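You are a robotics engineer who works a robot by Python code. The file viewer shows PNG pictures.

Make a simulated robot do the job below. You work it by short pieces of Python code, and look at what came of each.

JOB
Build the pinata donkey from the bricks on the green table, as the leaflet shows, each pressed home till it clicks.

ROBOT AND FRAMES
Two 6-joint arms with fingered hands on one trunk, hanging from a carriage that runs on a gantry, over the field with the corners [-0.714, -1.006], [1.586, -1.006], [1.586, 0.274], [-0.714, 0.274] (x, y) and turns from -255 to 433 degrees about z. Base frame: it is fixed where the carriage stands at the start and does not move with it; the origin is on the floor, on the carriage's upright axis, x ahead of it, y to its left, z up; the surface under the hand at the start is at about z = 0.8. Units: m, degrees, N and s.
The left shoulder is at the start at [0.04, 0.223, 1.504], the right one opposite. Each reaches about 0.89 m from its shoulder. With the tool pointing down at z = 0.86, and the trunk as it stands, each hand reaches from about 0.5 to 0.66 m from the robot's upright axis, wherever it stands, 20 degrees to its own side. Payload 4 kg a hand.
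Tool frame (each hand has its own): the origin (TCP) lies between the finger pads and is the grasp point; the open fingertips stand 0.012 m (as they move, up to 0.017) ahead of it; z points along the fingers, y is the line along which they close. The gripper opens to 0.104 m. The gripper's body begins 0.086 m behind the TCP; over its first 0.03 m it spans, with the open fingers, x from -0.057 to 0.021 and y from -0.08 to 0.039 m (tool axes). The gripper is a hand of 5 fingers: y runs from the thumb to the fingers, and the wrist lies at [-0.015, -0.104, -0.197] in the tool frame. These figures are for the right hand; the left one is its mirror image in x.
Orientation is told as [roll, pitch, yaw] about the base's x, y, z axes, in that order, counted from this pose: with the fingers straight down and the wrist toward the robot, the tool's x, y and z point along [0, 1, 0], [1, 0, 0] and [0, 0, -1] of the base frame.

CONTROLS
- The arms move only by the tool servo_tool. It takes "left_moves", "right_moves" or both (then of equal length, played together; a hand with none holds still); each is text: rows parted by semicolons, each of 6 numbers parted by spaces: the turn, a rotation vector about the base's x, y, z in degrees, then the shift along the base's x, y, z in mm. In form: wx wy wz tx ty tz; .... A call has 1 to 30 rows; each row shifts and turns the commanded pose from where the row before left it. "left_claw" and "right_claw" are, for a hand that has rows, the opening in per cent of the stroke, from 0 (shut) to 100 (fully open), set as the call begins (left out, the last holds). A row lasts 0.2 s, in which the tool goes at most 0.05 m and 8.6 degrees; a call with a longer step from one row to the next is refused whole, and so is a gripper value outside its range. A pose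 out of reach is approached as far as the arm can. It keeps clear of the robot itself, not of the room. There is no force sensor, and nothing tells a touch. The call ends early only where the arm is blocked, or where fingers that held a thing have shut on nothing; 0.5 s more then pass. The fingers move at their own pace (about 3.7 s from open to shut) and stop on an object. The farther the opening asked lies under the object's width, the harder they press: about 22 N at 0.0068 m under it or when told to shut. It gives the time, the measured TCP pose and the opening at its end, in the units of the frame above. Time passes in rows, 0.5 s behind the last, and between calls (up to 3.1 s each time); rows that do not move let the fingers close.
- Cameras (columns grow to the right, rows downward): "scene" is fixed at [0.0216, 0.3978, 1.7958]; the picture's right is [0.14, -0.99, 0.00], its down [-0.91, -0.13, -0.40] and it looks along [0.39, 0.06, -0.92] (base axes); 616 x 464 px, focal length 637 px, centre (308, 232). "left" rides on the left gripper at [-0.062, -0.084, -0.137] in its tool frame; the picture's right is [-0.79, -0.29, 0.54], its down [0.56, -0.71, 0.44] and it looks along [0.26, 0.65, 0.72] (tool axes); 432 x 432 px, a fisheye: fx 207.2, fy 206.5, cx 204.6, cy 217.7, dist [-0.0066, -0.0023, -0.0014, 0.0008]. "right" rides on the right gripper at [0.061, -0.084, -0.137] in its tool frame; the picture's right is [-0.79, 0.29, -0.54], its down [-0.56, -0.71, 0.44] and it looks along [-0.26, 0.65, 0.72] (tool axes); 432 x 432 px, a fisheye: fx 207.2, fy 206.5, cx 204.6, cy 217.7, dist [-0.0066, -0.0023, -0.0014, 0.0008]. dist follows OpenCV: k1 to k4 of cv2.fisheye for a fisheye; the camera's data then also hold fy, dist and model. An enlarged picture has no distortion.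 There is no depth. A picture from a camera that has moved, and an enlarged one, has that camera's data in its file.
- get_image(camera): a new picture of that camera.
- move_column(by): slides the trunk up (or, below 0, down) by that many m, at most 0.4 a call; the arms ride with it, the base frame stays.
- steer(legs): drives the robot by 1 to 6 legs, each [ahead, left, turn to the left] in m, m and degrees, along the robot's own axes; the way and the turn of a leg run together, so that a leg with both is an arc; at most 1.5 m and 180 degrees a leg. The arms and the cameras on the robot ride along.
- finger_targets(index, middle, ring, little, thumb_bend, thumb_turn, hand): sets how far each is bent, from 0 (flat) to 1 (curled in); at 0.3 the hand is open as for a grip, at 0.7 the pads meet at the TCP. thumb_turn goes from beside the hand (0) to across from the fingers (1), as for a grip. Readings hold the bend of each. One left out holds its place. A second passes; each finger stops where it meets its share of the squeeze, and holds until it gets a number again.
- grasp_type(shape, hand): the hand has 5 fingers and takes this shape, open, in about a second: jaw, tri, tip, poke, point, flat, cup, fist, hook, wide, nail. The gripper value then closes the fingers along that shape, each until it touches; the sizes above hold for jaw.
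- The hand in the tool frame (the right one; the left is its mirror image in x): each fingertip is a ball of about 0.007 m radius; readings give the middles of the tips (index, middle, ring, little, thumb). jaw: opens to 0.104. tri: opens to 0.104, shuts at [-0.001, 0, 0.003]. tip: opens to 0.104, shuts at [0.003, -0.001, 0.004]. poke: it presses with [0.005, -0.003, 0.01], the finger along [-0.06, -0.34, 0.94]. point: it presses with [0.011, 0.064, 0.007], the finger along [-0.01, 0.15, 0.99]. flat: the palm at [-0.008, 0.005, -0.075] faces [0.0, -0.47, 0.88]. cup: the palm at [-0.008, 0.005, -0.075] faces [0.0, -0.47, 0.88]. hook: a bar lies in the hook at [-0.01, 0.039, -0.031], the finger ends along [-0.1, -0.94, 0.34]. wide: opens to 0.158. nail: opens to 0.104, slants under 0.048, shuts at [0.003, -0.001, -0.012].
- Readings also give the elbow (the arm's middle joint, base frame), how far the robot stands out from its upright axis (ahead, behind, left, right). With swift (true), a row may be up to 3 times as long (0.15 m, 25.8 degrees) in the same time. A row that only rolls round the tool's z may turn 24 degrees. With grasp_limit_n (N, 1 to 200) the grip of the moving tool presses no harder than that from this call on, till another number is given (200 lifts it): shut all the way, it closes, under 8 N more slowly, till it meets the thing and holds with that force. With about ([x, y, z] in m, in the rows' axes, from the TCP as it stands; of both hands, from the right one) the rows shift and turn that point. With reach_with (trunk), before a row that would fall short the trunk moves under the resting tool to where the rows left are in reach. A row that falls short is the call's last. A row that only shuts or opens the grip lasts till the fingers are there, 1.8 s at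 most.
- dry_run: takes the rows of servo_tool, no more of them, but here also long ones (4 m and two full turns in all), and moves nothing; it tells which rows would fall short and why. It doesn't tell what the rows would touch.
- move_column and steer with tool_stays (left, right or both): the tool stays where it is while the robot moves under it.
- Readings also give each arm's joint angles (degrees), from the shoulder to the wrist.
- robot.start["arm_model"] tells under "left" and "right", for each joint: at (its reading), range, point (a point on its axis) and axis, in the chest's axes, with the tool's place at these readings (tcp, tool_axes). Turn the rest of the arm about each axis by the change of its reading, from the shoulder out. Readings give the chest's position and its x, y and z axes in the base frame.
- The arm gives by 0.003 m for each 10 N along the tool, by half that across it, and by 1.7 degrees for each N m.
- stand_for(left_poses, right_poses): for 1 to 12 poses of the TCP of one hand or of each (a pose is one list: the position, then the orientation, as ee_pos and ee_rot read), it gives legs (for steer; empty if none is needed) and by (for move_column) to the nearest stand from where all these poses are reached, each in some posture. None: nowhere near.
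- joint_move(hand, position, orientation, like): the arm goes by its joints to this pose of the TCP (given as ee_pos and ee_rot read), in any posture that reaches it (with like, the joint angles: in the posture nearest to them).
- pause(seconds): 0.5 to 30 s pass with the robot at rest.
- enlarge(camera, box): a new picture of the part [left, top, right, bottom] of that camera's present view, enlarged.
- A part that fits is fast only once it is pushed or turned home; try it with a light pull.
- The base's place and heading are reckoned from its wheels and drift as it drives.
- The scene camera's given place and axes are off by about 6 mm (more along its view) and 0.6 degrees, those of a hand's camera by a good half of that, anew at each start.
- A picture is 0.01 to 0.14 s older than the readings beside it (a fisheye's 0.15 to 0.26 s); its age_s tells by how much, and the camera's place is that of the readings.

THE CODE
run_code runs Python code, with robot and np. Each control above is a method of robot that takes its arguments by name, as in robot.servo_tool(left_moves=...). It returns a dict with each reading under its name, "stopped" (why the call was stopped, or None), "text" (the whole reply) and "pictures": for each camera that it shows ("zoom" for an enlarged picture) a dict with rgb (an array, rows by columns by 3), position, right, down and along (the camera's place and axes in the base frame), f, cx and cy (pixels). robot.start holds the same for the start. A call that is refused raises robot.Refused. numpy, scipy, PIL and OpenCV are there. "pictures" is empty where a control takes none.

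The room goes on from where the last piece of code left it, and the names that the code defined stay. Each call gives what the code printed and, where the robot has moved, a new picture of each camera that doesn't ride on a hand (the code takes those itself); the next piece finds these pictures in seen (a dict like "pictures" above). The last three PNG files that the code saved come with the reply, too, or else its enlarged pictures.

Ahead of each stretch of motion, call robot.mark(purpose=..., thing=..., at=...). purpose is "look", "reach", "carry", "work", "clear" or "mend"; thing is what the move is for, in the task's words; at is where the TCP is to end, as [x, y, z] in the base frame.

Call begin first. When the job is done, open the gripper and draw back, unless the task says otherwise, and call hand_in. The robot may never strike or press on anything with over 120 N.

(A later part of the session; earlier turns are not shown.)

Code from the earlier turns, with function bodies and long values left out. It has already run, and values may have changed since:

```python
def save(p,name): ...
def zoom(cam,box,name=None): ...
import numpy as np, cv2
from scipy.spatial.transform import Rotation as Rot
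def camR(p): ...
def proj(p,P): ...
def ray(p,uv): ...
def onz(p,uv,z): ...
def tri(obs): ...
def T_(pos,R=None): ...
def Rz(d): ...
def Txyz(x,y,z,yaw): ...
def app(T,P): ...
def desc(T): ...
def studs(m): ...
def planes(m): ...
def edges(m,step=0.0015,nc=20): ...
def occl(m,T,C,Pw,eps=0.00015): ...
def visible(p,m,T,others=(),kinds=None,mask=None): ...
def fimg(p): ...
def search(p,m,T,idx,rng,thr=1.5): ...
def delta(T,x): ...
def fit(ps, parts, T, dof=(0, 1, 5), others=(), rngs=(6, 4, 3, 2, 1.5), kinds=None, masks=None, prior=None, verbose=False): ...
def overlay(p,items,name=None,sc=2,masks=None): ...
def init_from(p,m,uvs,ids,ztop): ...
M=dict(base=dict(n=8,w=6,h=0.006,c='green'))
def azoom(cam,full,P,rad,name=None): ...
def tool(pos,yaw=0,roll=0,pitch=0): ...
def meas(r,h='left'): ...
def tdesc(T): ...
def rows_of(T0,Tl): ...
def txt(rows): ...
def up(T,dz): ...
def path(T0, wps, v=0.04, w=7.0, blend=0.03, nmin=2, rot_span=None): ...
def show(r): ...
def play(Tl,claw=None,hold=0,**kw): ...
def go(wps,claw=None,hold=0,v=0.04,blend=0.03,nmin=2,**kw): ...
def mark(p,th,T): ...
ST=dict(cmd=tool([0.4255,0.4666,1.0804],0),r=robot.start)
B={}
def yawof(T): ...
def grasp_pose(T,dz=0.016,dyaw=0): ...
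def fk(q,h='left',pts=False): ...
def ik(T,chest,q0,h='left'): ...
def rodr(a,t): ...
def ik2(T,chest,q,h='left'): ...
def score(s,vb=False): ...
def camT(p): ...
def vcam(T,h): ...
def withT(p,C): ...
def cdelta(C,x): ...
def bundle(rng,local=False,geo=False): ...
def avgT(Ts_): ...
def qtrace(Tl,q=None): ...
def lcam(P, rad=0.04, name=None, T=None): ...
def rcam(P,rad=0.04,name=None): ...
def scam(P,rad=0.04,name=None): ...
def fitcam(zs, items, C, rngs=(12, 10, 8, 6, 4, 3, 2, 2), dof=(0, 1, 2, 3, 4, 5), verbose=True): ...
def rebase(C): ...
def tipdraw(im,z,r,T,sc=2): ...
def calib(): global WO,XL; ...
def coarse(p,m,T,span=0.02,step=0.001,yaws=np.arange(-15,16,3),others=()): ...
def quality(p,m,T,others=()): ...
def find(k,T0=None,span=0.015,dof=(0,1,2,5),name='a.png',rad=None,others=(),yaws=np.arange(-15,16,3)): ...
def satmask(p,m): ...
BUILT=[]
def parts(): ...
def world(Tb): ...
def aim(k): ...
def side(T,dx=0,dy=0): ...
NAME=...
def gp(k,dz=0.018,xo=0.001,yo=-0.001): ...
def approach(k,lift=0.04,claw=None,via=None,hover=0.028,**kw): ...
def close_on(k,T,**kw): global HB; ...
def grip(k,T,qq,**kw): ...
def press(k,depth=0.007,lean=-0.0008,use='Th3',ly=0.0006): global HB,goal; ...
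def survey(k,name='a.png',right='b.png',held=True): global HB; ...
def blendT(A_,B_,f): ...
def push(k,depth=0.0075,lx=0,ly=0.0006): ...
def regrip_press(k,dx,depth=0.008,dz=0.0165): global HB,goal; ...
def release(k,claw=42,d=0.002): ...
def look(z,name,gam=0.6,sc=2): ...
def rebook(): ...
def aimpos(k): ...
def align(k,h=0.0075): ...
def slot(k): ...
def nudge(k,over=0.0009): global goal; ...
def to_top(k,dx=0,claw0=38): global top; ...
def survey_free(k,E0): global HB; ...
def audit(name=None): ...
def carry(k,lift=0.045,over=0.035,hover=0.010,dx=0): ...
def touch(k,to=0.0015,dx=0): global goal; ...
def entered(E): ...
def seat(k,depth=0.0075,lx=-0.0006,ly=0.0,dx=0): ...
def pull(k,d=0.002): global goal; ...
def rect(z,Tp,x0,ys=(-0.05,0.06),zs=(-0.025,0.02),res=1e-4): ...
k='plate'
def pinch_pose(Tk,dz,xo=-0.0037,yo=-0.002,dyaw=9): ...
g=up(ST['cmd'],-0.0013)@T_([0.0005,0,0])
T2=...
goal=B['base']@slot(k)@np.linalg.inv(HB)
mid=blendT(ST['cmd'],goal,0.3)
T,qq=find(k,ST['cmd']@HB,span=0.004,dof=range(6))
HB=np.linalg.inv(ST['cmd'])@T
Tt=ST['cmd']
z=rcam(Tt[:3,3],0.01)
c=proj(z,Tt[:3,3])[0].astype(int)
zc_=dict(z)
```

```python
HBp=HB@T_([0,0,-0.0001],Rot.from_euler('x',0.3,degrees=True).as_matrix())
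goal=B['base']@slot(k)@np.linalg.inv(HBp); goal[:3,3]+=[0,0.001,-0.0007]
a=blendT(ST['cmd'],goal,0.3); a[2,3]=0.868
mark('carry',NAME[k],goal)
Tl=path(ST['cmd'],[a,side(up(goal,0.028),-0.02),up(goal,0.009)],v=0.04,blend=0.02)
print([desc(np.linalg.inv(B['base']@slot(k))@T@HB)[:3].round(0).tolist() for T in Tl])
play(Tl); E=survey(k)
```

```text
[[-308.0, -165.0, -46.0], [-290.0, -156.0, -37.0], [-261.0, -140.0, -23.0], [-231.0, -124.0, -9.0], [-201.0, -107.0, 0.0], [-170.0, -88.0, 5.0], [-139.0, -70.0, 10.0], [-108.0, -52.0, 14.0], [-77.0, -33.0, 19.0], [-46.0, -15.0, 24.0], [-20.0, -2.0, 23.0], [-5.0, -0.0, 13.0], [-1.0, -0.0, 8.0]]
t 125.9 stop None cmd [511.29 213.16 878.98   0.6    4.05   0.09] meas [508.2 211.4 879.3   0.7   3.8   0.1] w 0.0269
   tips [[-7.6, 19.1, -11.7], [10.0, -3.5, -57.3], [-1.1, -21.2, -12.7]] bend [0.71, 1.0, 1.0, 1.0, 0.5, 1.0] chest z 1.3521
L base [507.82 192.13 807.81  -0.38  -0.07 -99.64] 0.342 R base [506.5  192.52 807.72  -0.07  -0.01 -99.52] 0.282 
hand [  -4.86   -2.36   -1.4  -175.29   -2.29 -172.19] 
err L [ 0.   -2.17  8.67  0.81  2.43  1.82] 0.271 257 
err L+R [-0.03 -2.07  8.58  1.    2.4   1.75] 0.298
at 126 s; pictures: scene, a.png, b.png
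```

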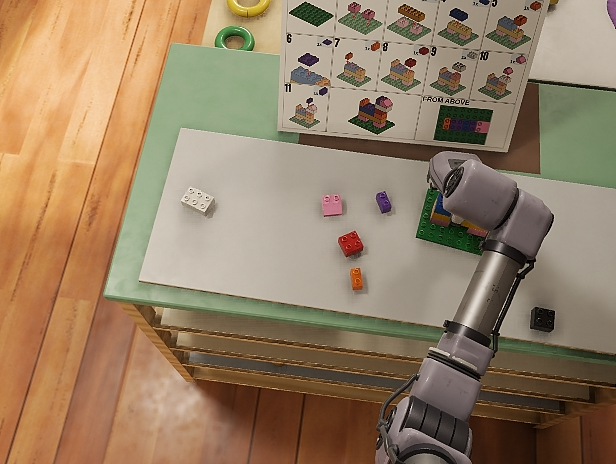

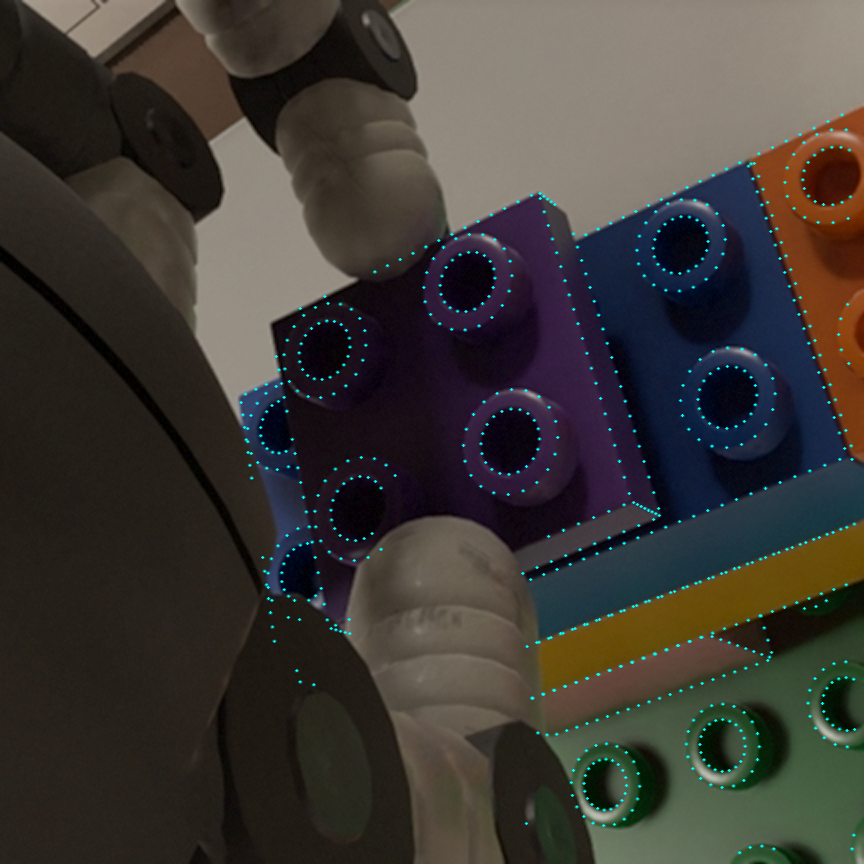

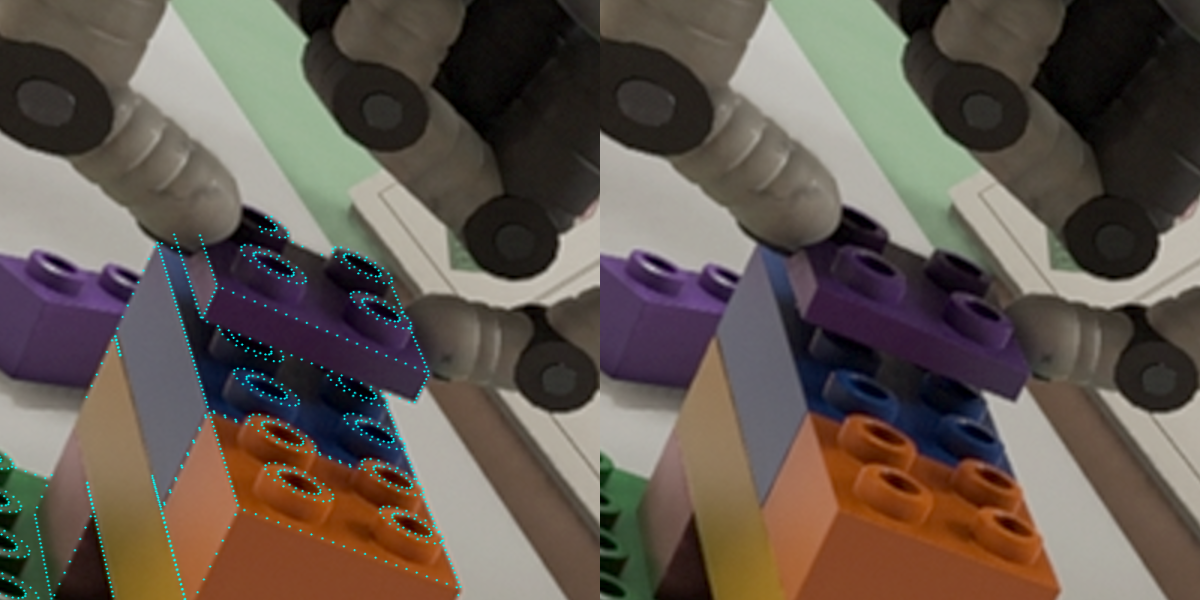

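```python
def touch(k,to=0.0015,dx=0,tilt=0.9):
    global goal
    e=desc(ST['E']); keep=Rot.from_euler('xyz',[e[3] if abs(e[3])<tilt else 0,e[4] if abs(e[4])<tilt else 0,e[5] if abs(e[5])<0.45 else 0],degrees=True).as_matrix()
    goal=ST['Tb']@slot(k)@T_([dx,0,0],keep)@np.linalg.inv(HB); h=e[2]/1000
    mark('work','press home: '+NAME[k],goal)
    Tl=[blendT(ST['cmd'],up(goal,min(h,0.008)),0.55)] if np.hypot(e[0],e[1])>2 else []
    Tl+=[up(goal,d) for d in [min(h,0.0078),min(h,0.006),0.0042,0.0027,to]]
    play(Tl); return survey(k)
E=touch(k,to=0.0018,dx=-0.0002,tilt=3)
```

```text
t 127.4 stop None cmd [513.46 212.9  872.18   0.6    4.05  -1.66] meas [510.8 210.7 873.1   0.5   4.2  -1.8] w 0.0271
   tips [[-7.6, 19.1, -11.7], [10.0, -3.5, -57.3], [-1.1, -21.2, -12.7]] bend [0.71, 1.0, 1.0, 1.0, 0.5, 1.0] chest z 1.3522
L base [507.01 192.41 805.84   0.01   0.06 -99.54] 0.358 R base [506.3  192.05 807.72  -0.07  -0.03 -99.54] 0.272 
hand [  -5.05   -2.36   -1.86 -176.46   -0.65 -171.71] 
err L [ 0.1   1.18  4.49 -0.78  0.67 -0.38] 0.22 263 
err L+R [-0.02  1.36  4.19 -0.56  0.59 -0.48] 0.266
at 127 s; pictures: scene, a.png, b.png
```

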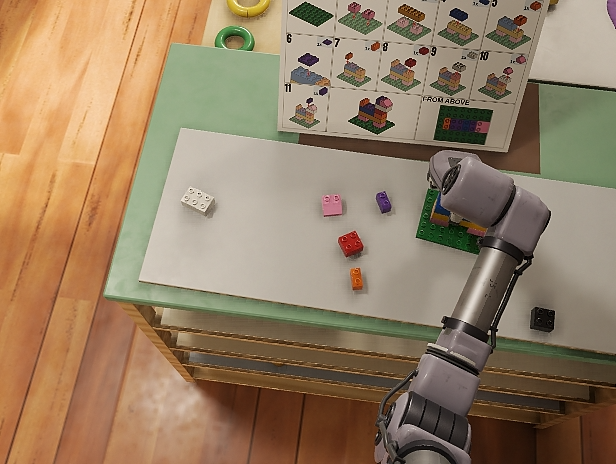

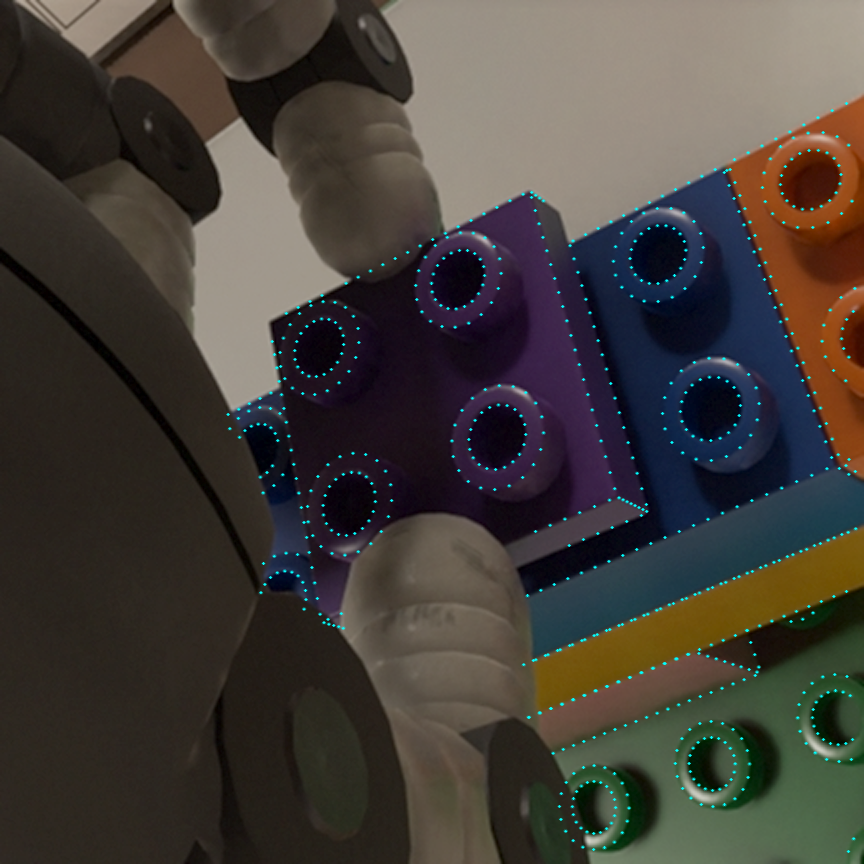

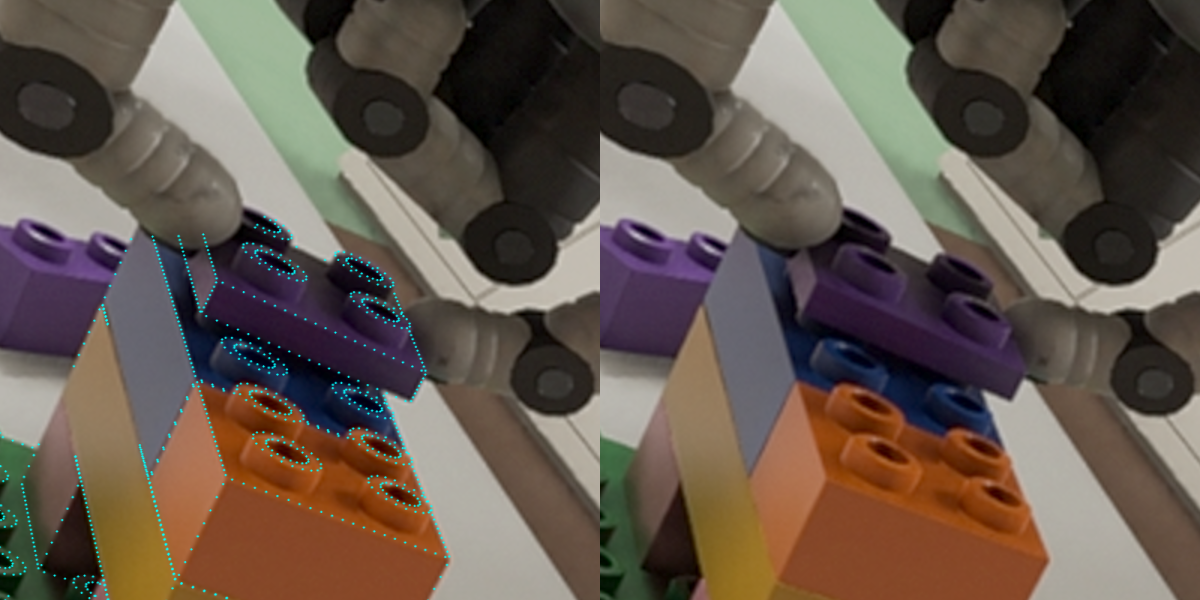

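```python
E=nudge(k); print(entered(E))
```

```text
t 128.4 stop None cmd [512.11 213.11 871.74   0.6    4.05  -1.66] meas [510.7 211.1 873.4   0.5   4.2  -1.7] w 0.0263
   tips [[-8.1, 18.3, -11.5], [10.0, -3.5, -57.3], [-0.9, -22.7, -12.6]] bend [0.71, 1.0, 1.0, 1.0, 0.5, 1.0] chest z 1.3521
L base [507.19 192.71 805.41   0.14   0.08 -99.58] 0.357 R base [506.26 192.27 807.78   0.07  -0.03 -99.55] 0.263 
hand [  -4.84   -2.43   -1.45 -174.37    0.72 -171.89] 
err L [ 0.24 -0.31  4.11  1.22 -0.73 -0.11] 0.223 258 
err L+R [ 0.1  -0.11  3.77  1.4  -0.79 -0.16] 0.269
True
at 128 s; pictures: scene, a.png, b.png
```

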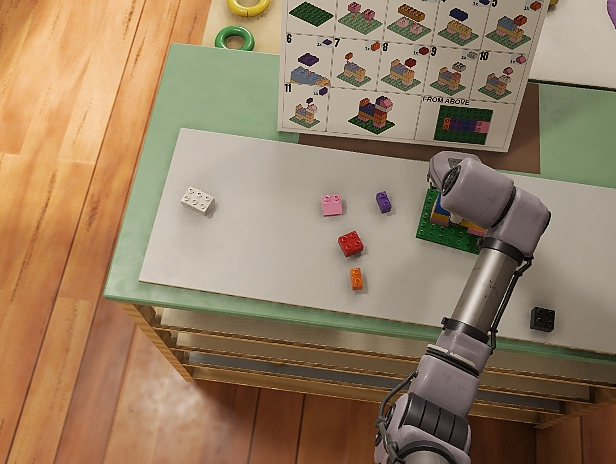

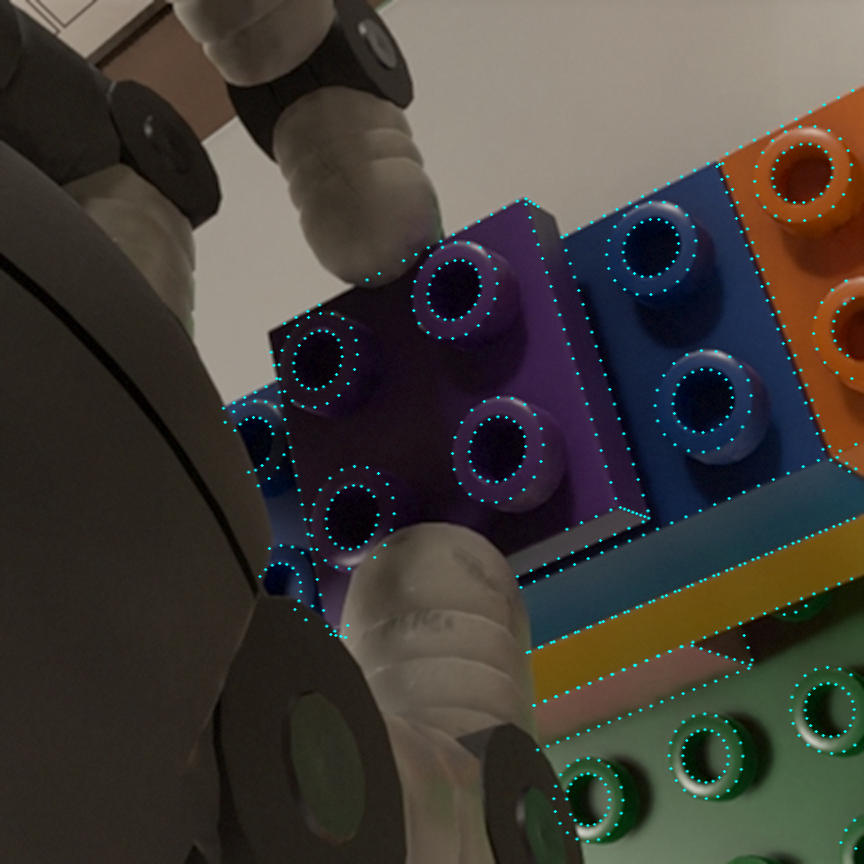

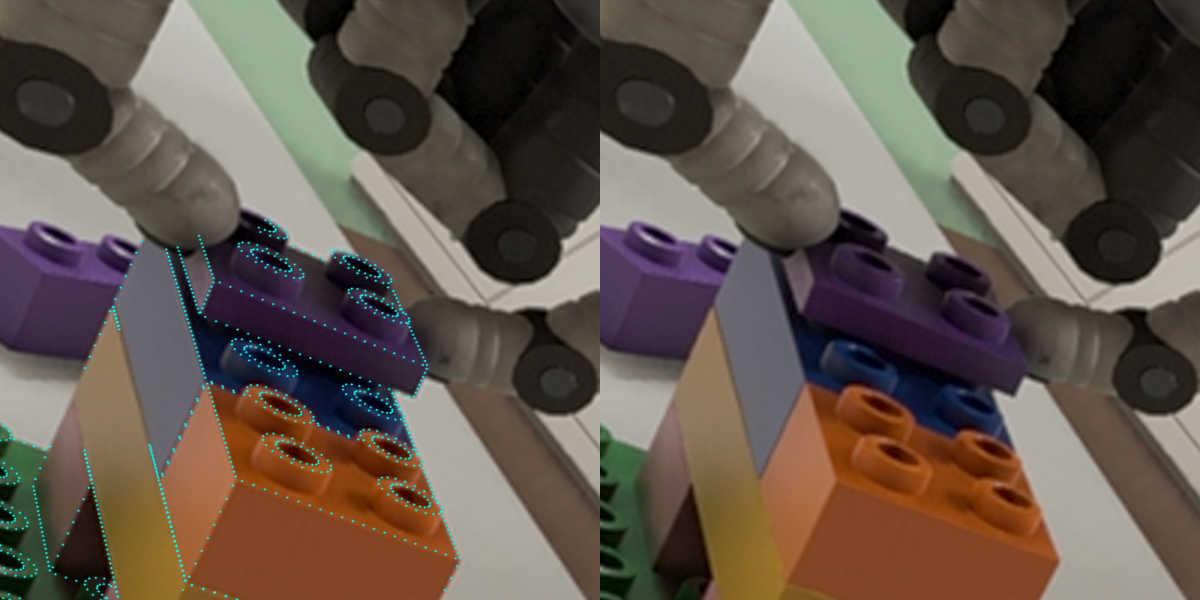

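```python
E=push(k,0.0025,0,0.0003)
```

```text
t 128.9 stop None cmd [512.4  213.06 867.88   0.6    4.05  -1.66] meas [511.5 211.6 871.3   0.6   4.2  -1.8] w 0.0263
   tips [[-8.1, 18.3, -11.5], [10.0, -3.5, -57.3], [-0.9, -22.7, -12.6]] bend [0.72, 1.0, 1.0, 1.0, 0.5, 1.0] chest z 1.3522
L base [506.69 192.76 803.28   0.02   0.05 -99.61] 0.364 R base [506.23 191.79 807.83  -0.06  -0.02 -99.55] 0.262 
hand [  -4.73   -3.02   -2.29 -172.3     2.31 -171.75] 
err L [ 0.21 -0.21  3.28  3.38 -2.19 -0.03] 0.216 264 
err L+R [ 0.08 -0.01  2.93  3.59 -2.34 -0.16] 0.298
at 129 s; pictures: scene, a.png, b.png
```

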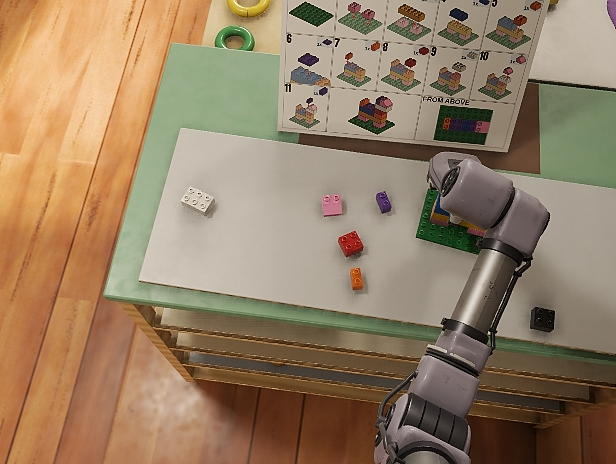

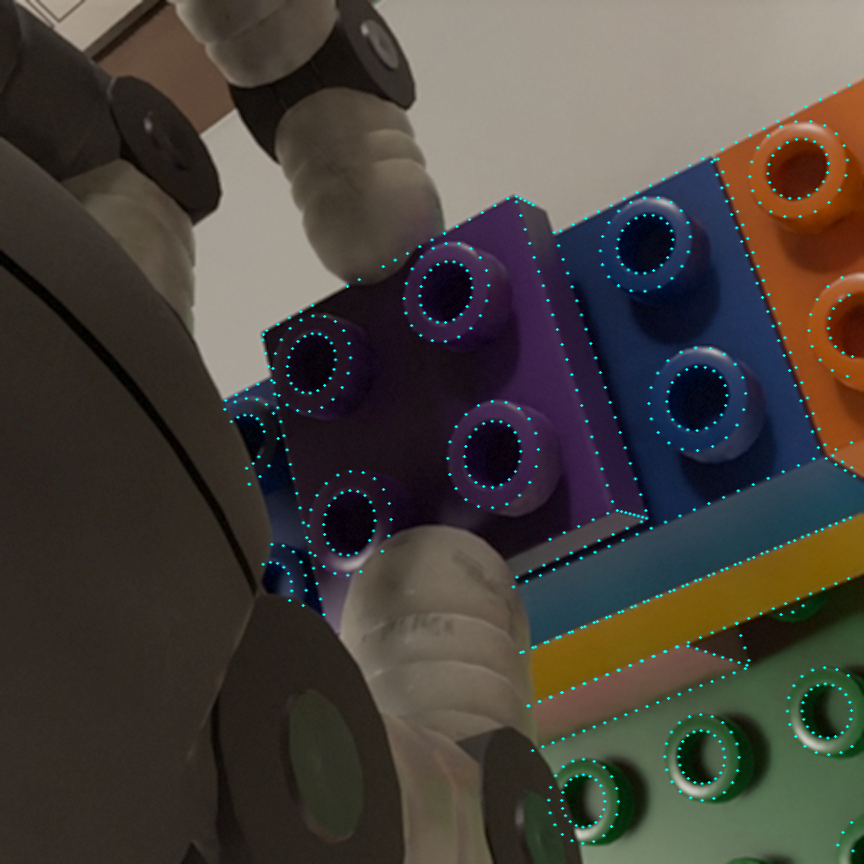

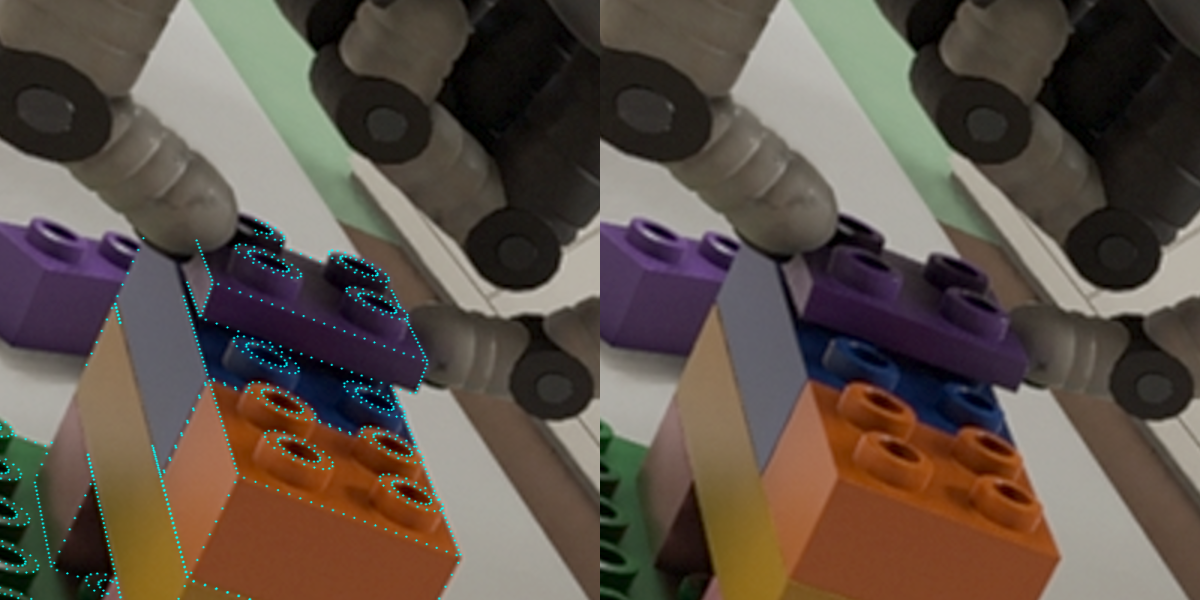

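```python
def about(T,P,rv):
    Rr=Rot.from_rotvec(np.radians(B['base'][:3,:3]@np.array(rv,float))).as_matrix(); return T_(P-Rr@P,Rr)@T
c=ST['cmd'].copy(); P=(c@HB)[:3,3]+[0,0,0.005]
end=up(about(c,P,[-3,0,0]),-0.0062)
play([blendT(c,end,f) for f in(0.2,0.45,0.75,1)],claw=0,grasp_limit_n=10); E=survey(k)
```

```text
t 130.1 stop None cmd [512.02 213.13 861.58   1.01   7.02  -1.62] meas [511.9 211.5 868.4   1.    6.9  -1.6] w 0.0271
   tips [[-8.4, 17.4, -14.3], [9.7, -3.3, -58.0], [-0.3, -23.8, -12.8]] bend [0.72, 1.0, 1.0, 1.0, 0.5, 1.0] chest z 1.3522
L base [505.91 192.86 800.69  -0.63  -0.22 -99.52] 0.311 R base [505.89 191.68 807.93  -0.12  -0.05 -99.57] 0.26 
hand [  -4.29   -2.71   -4.45 -167.52    0.08 -171.88] 
err L [-0.04  0.22  1.69  5.91  0.11 -0.24] 0.205 268 
err L+R [-0.12  0.31  1.53  6.01  0.14 -0.27] 0.293
at 130 s; pictures: scene, a.png, b.png
```

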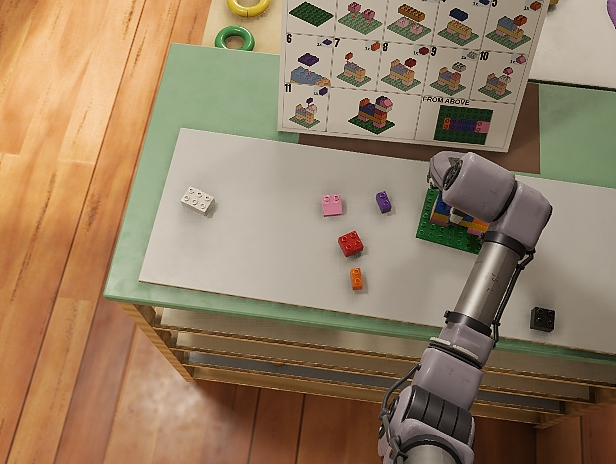

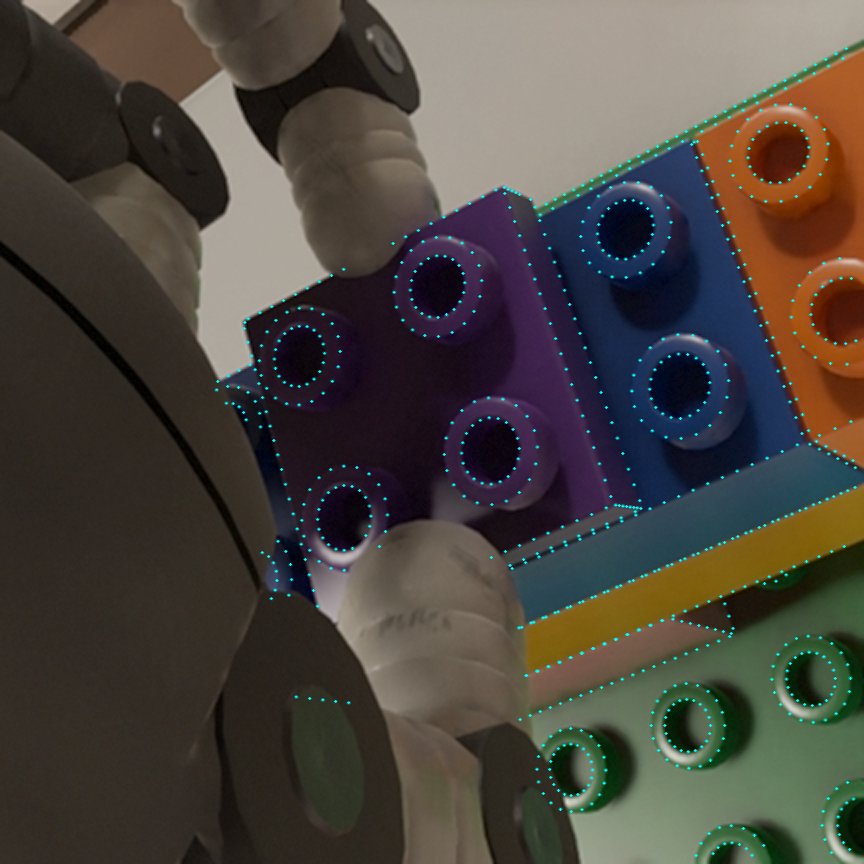

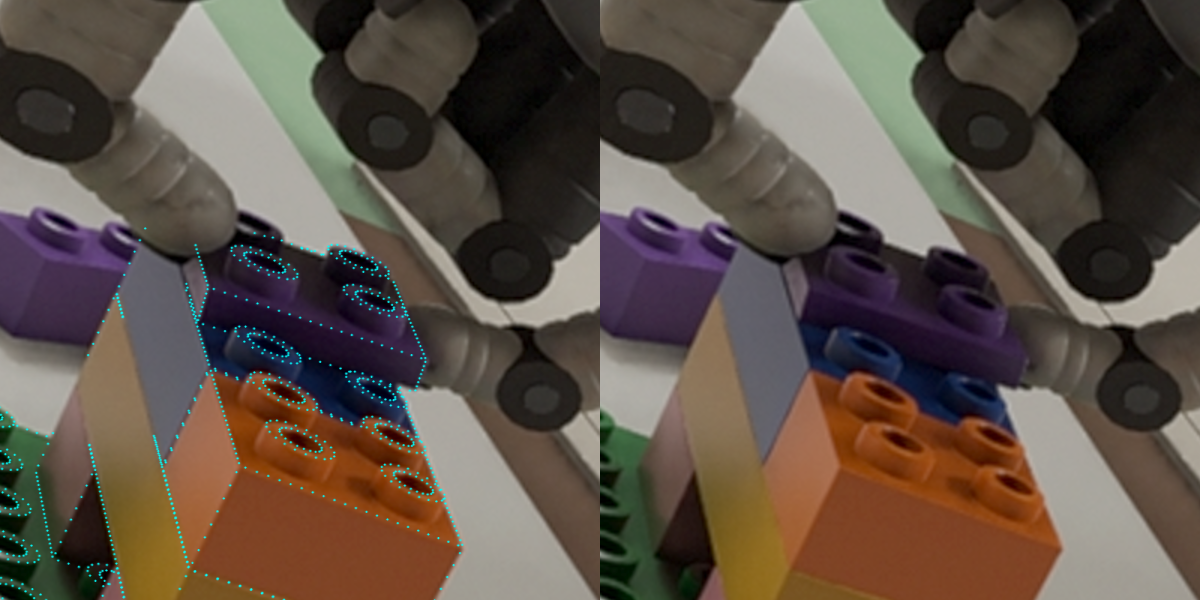

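```python
c=ST['cmd'].copy(); n=up(c,0.008)
def thumb_at(P,T,tip=(0,-0.0275,-0.012)):
    T=T.copy(); T[:3,3]=P-T[:3,:3]@np.array(tip); return T
Tk=B['base']@slot(k); off=np.array([0.0007,0.0005,-0.0005])
top=thumb_at(app(Tk,[0,0.005,0.0183])+off,c)
mark('work','press home: '+NAME[k],top)
r=play([up(c,0.004),n,n,n]+path(n,[up(n,0.016),up(top,0.008)],v=0.012,blend=0.005),claw=38,grasp_limit_n=200)
E0=ST['E'].copy()
def survey_free(k,E0):
    global HB
    dz=ST['cmd'][2,3]-(ST['r']['left_ee_pos'][2]+0.0005); d=np.r_[ST['cmd'][:2,3]-np.array(ST['r']['left_ee_pos'][:2])-[0.0007,0.0012],dz]
    HB=np.linalg.inv(ST['cmd'])@T_(d)@B['base']@slot(k)@E0; return survey(k)
E=survey_free(k,E0)
print('thumb in slot frame',app(np.linalg.inv(ST['Tb']@slot(k))@ST['cmd'],r['left_fingertips'][4])*1000)
```

```text
t 132.7 stop None cmd [540.12 206.56 882.63   1.01   7.02  -1.62] meas [539.  203.2 883.5   1.1   7.1  -1.7] w 0.0393
   tips [[-8.4, 26.3, -12.0], [9.8, -4.2, -46.9], [-1.1, -28.3, -12.4]] bend [0.65, 0.93, 0.95, 0.96, 0.43, 1.0] chest z 1.3521
L base [507.15 193.08 807.05  -0.06  -0.07 -99.17] 0.253 R base [505.93 192.84 807.5   -0.09  -0.01 -99.21] 0.271 
hand [   1.35  -28.37   13.67 -166.69   -0.28 -172.24] 
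err L [-0.03  0.55  1.81  7.08  0.59 -0.61] 0.212 160 
err L+R [-0.15  0.46  1.42  6.28  0.4  -0.31] 0.309
thumb in slot frame [ 2.3422  4.0396 27.2423]
at 133 s; pictures: scene, a.png, b.png
```

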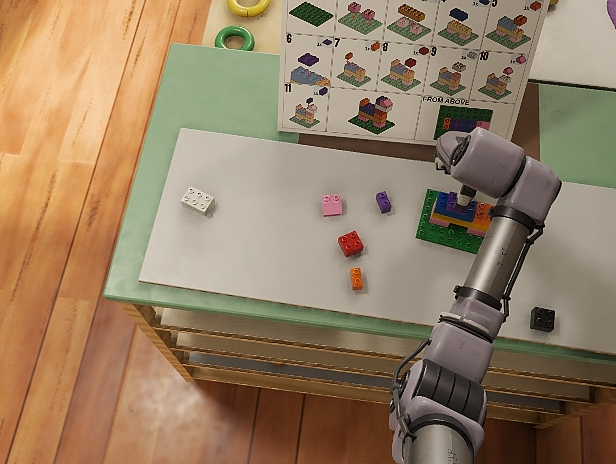

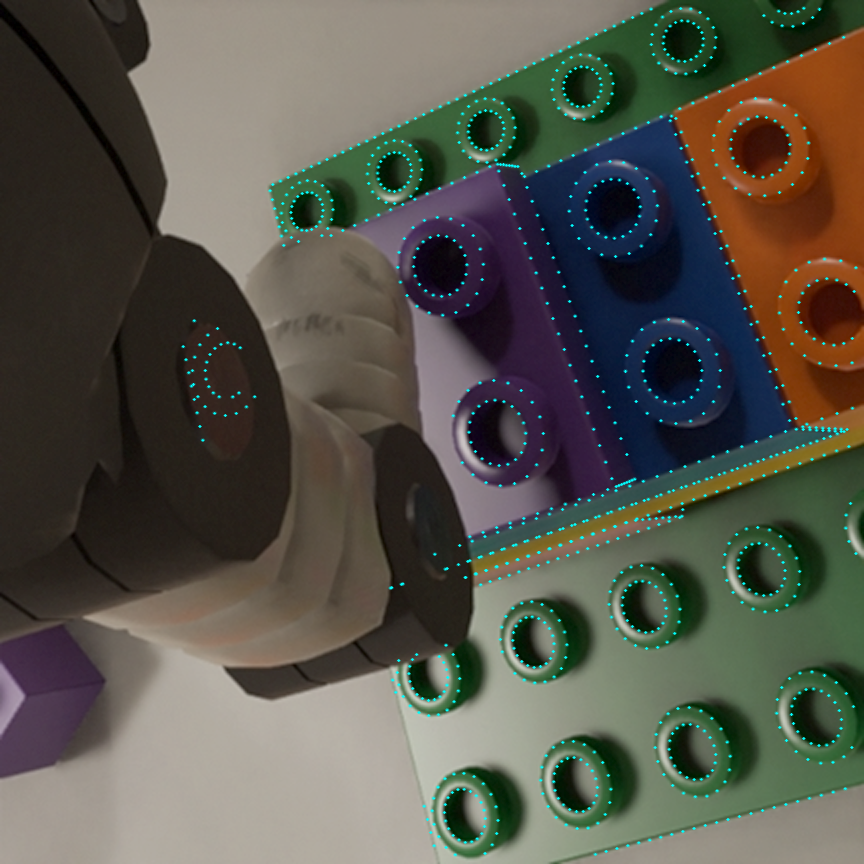

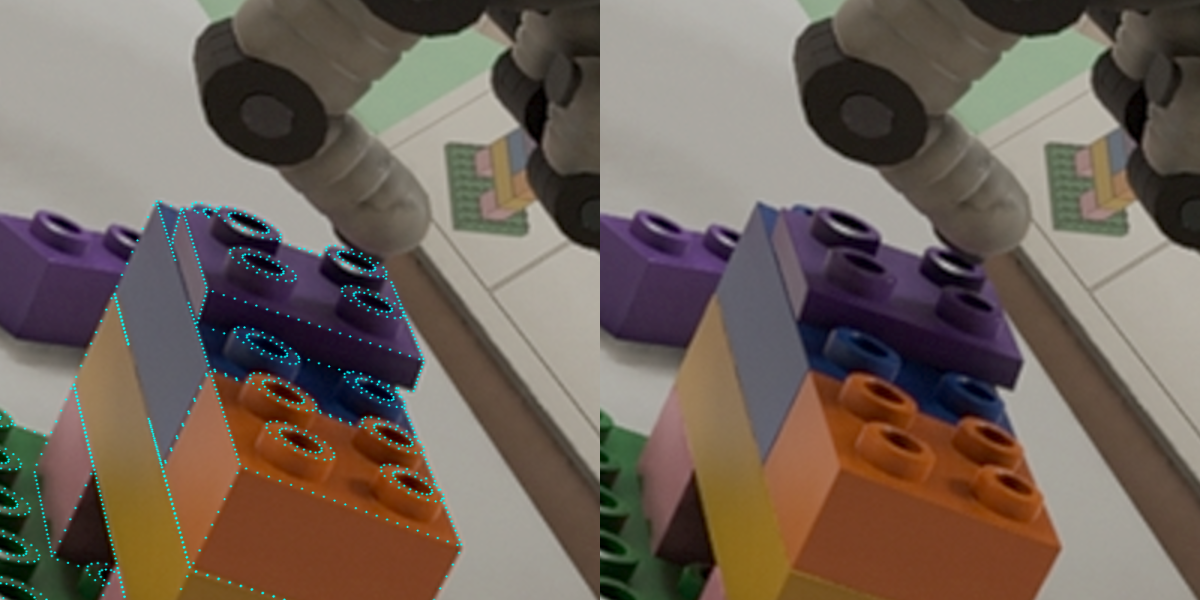

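```python
top=side(up(ST['cmd'],-0.009),-0.0018,0.0003)
play([up(top,0.006),up(top,0.003),up(top,0.0),side(up(top,-0.003),0,-0.0003),side(up(top,-0.006),0,-0.0007),side(up(top,-0.009),0,-0.001)])
E=survey(k,held=False)
print('thumb in slot frame',app(np.linalg.inv(ST['Tb']@slot(k))@ST['cmd'],ST['r']['left_fingertips'][4])*1000)
```

```text
t 134.4 stop None cmd [539.72 208.45 864.63   1.01   7.02  -1.62] meas [541.  204.9 874.8   0.6   7.1  -1.8] w 0.0402
   tips [[-8.4, 26.3, -12.0], [9.8, -4.2, -46.9], [-0.7, -28.9, -14.1]] bend [0.65, 0.93, 0.95, 0.96, 0.42, 1.0] chest z 1.3522
L base [503.44 194.12 798.78  -0.26   0.17 -99.19] 0.266 R base [505.04 192.31 807.55  -0.13  -0.04 -99.23] 0.282 
hand [   1.35  -28.37   13.67 -166.69   -0.28 -172.24] 
err L [ 0.18 -0.04  1.02 -1.16  0.88  0.1 ] 0.167 174 
err L+R [-0.08  0.03  0.19 -1.41  0.57  0.1 ] 0.281
thumb in slot frame [ 0.3023  6.4484 19.2412]
at 134 s; pictures: scene, a.png, b.png
```

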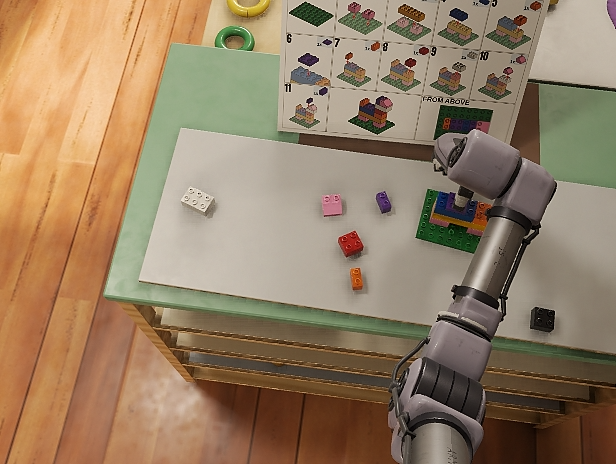

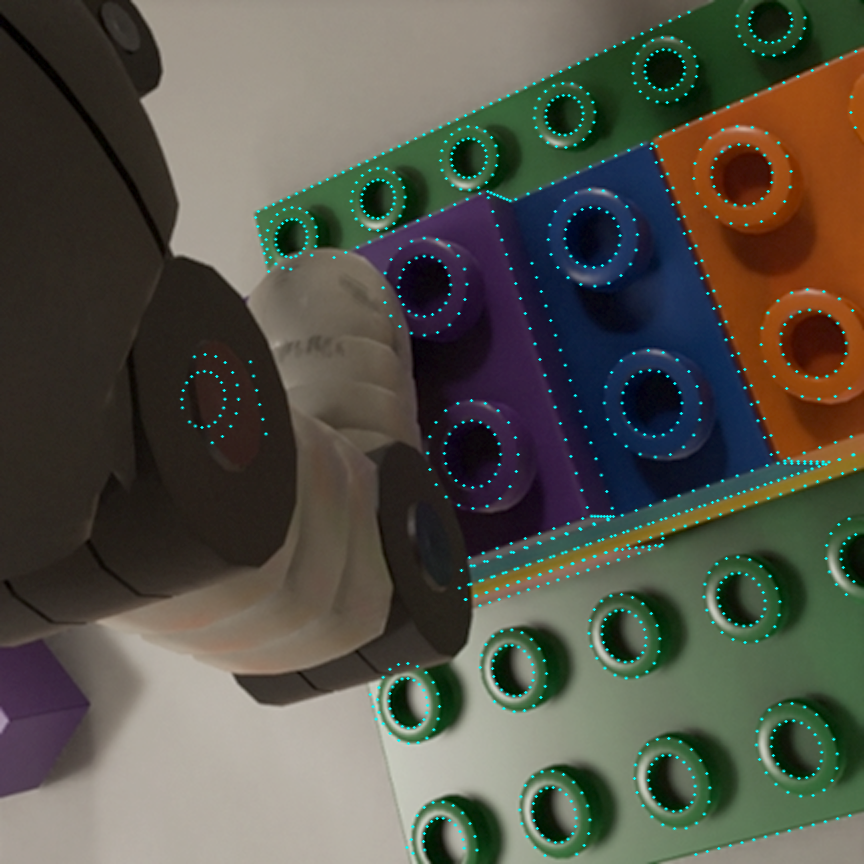

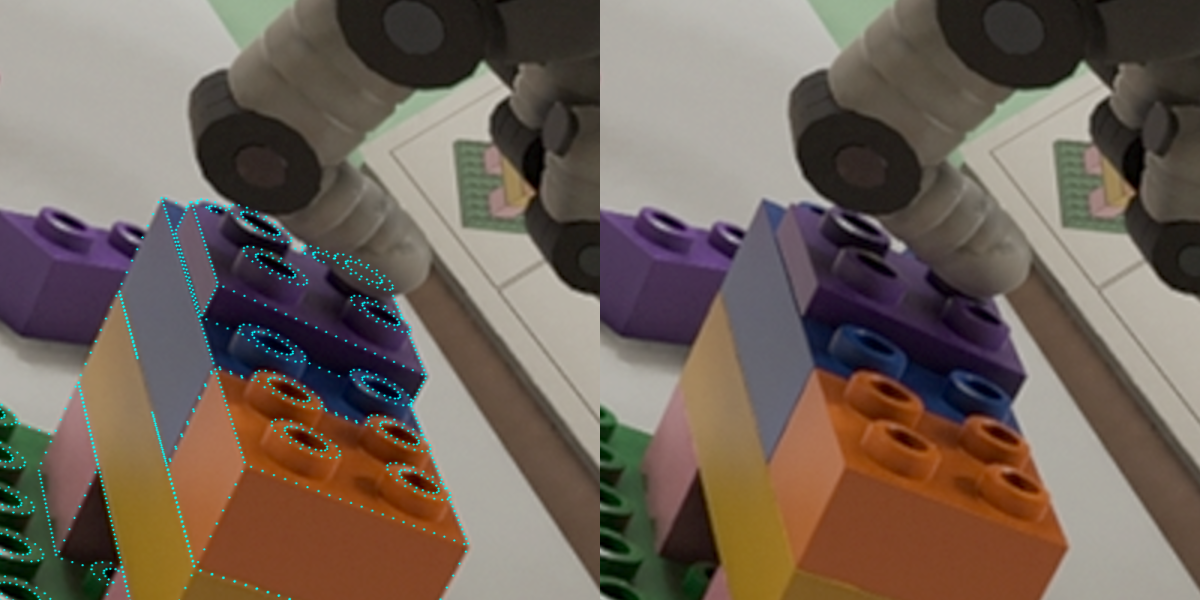

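```python
c=ST['cmd'].copy(); top2=side(top,0,-0.0085)
mark('work','press home: '+NAME[k],top2)
play([up(top,-0.004),up(top,0.002),side(up(top,0.0035),0,-0.004),up(top2,0.003),up(top2,0.0),side(up(top2,-0.003),0,-0.0003),side(up(top2,-0.006),0,-0.0006),side(up(top2,-0.009),0,-0.001),side(up(top2,-0.011),0,-0.0012)])
E=survey(k,held=False)
print('thumb in slot frame',app(np.linalg.inv(ST['Tb']@slot(k))@ST['cmd'],ST['r']['left_fingertips'][4])*1000)
```

```text
t 136.5 stop None cmd [531.13 209.85 862.63   1.01   7.02  -1.62] meas [531.7 208.1 871.8   1.1   7.4  -1.6] w 0.0399
   tips [[-8.4, 26.3, -12.0], [9.8, -4.2, -46.9], [-0.9, -28.2, -14.9]] bend [0.65, 0.93, 0.95, 0.96, 0.43, 1.0] chest z 1.3522
L base [503.79 192.79 798.48  -0.02  -0.14 -99.19] 0.269 R base [504.87 191.73 807.33  -0.14  -0.07 -99.24] 0.268 
hand [   1.35  -28.37   13.67 -166.69   -0.28 -172.24] 
err L [-0.02 -0.03 -0.11 -0.6   0.31  0.29] 0.225 210 
err L+R [-0.04  0.03 -0.25 -0.44  0.17  0.25] 0.295
thumb in slot frame [-0.4056 -1.6522 18.3121]
at 137 s; pictures: scene, a.png, b.png
```

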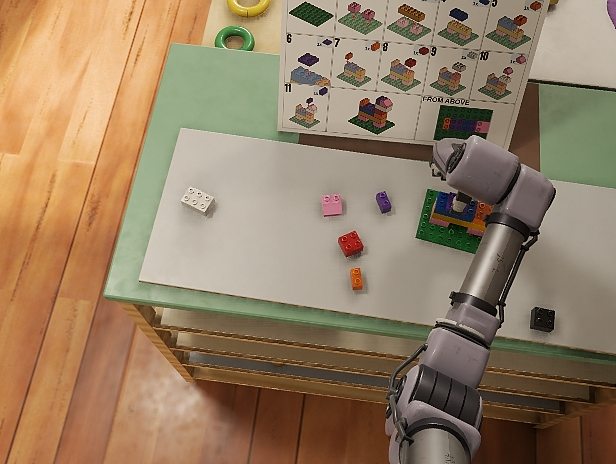

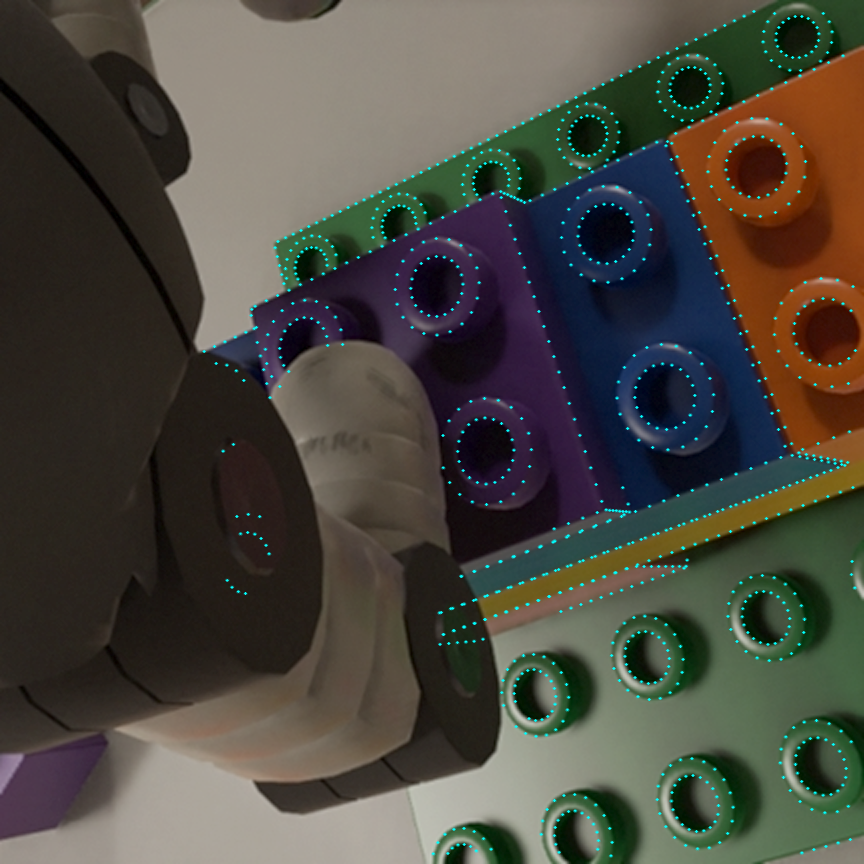

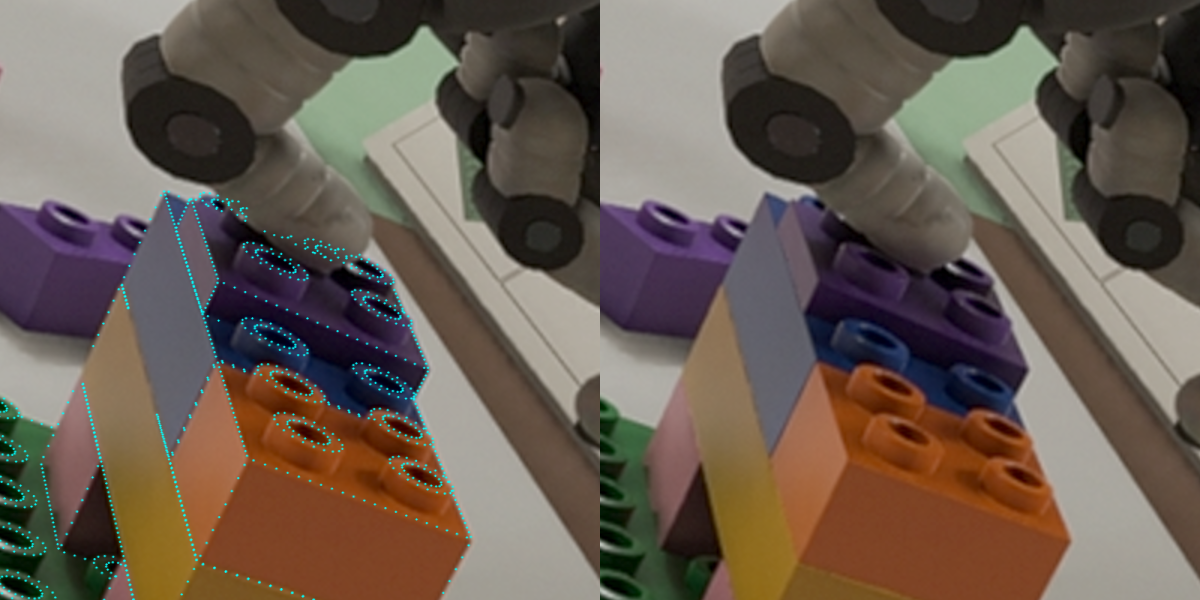

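```python
BUILT.append('plate')
a=tool(top2[:3,3]+[-0.012,0.01,0.036],0,0.5,3.5)
mark('clear',NAME[k],a)
play([side(up(top2,-0.005),0,-0.0006),up(top2,0.002),up(top2,0.012),blendT(up(top2,0.02),a,0.55),a])
k='tail'
g=pinch_pose(B[k],0.0165,-0.0037,-0.001,9.5)
mark('reach',NAME[k],g)
r=robot.grasp_type(shape='tip',hand='left'); ST['r']=r; show(r)
b=blendT(ST['cmd'],g,0.45); b[2,3]=0.905
Tl=path(ST['cmd'],[b,up(g,0.03)],v=0.03); print(len(Tl))
d=robot.dry_run(left_moves=txt(rows_of(ST['cmd'],Tl+[g])))['text']; assert d.startswith('every row'),d
r=play(Tl,claw=39)
T,qq=find(k,rad=0.042)
zz=audit('b.png')
```

```text
t 138.5 stop None cmd [520.32 219.66 909.63   0.5    3.5    0.  ] meas [520.9 217.  909.8   0.4   3.4  -0.2] w 0.0394
   tips [[-8.4, 26.3, -12.0], [9.8, -4.2, -46.9], [-0.9, -27.4, -12.9]] bend [0.65, 0.93, 0.95, 0.96, 0.42, 1.0] chest z 1.3518
t 139.4 stop None cmd [520.32 219.66 909.63   0.5    3.5    0.  ] meas [520.9 217.1 909.9   0.4   3.4  -0.2] w 0.097
   tips [[-10.7, 55.9, 4.1], [9.8, -4.2, -46.9], [0.2, -58.2, 2.7]] bend [0.31, 0.93, 0.95, 0.96, 0.33, 0.98] chest z 1.3518
10
t 141.9 stop None cmd [378.55 359.41 854.5    0.     0.    23.71] meas [378.  357.4 854.6  -0.3   0.1  23.4] w 0.0409
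   tips [[-8.3, 25.8, 4.0], [9.8, -4.2, -46.9], [-0.3, -28.3, 2.3]] bend [0.55, 0.93, 0.95, 0.96, 0.55, 1.0] chest z 1.3518
tail [379.38 357.27 807.67   0.     0.   -75.39] shift [ 0.3  1.7 -0.3] q 0.86 med 0.295 sd [0.069 0.106 0.197 0.123]
base [505.9  192.61 808.56   0.     0.   -99.29] 0.2 1276
base [506.43 192.82 807.81   0.     0.   -99.29] 0.233 1410
   pinkA [-0.03 -0.03  0.01 -0.45  0.25  0.25] 169 [0.025 0.016 0.052 0.062 0.067 0.045]
   pinkB [-0.14 -0.07  0.21 -0.46  0.15  0.41] 162 [0.041 0.061 0.067 0.188 0.118 0.114]
   yellow [-0.01  0.02  0.21 -0.1   0.01  0.05] 388 [0.019 0.016 0.032 0.037 0.039 0.02 ]
   blue [-0.01  0.25 -0.31  0.35 -0.14 -0.03] 533 [0.054 0.033 0.055 0.081 0.132 0.054]
   orange [ 0.    0.09 -0.25  0.09 -0.21  0.11] 576 [0.036 0.05  0.026 0.12  0.091 0.07 ]
   plate [-0.05  0.09 -0.34 -0.13 -0.02  0.15] 561 [0.029 0.031 0.037 0.146 0.12  0.083]
at 142 s; pictures: scene, a.png, b.png
```

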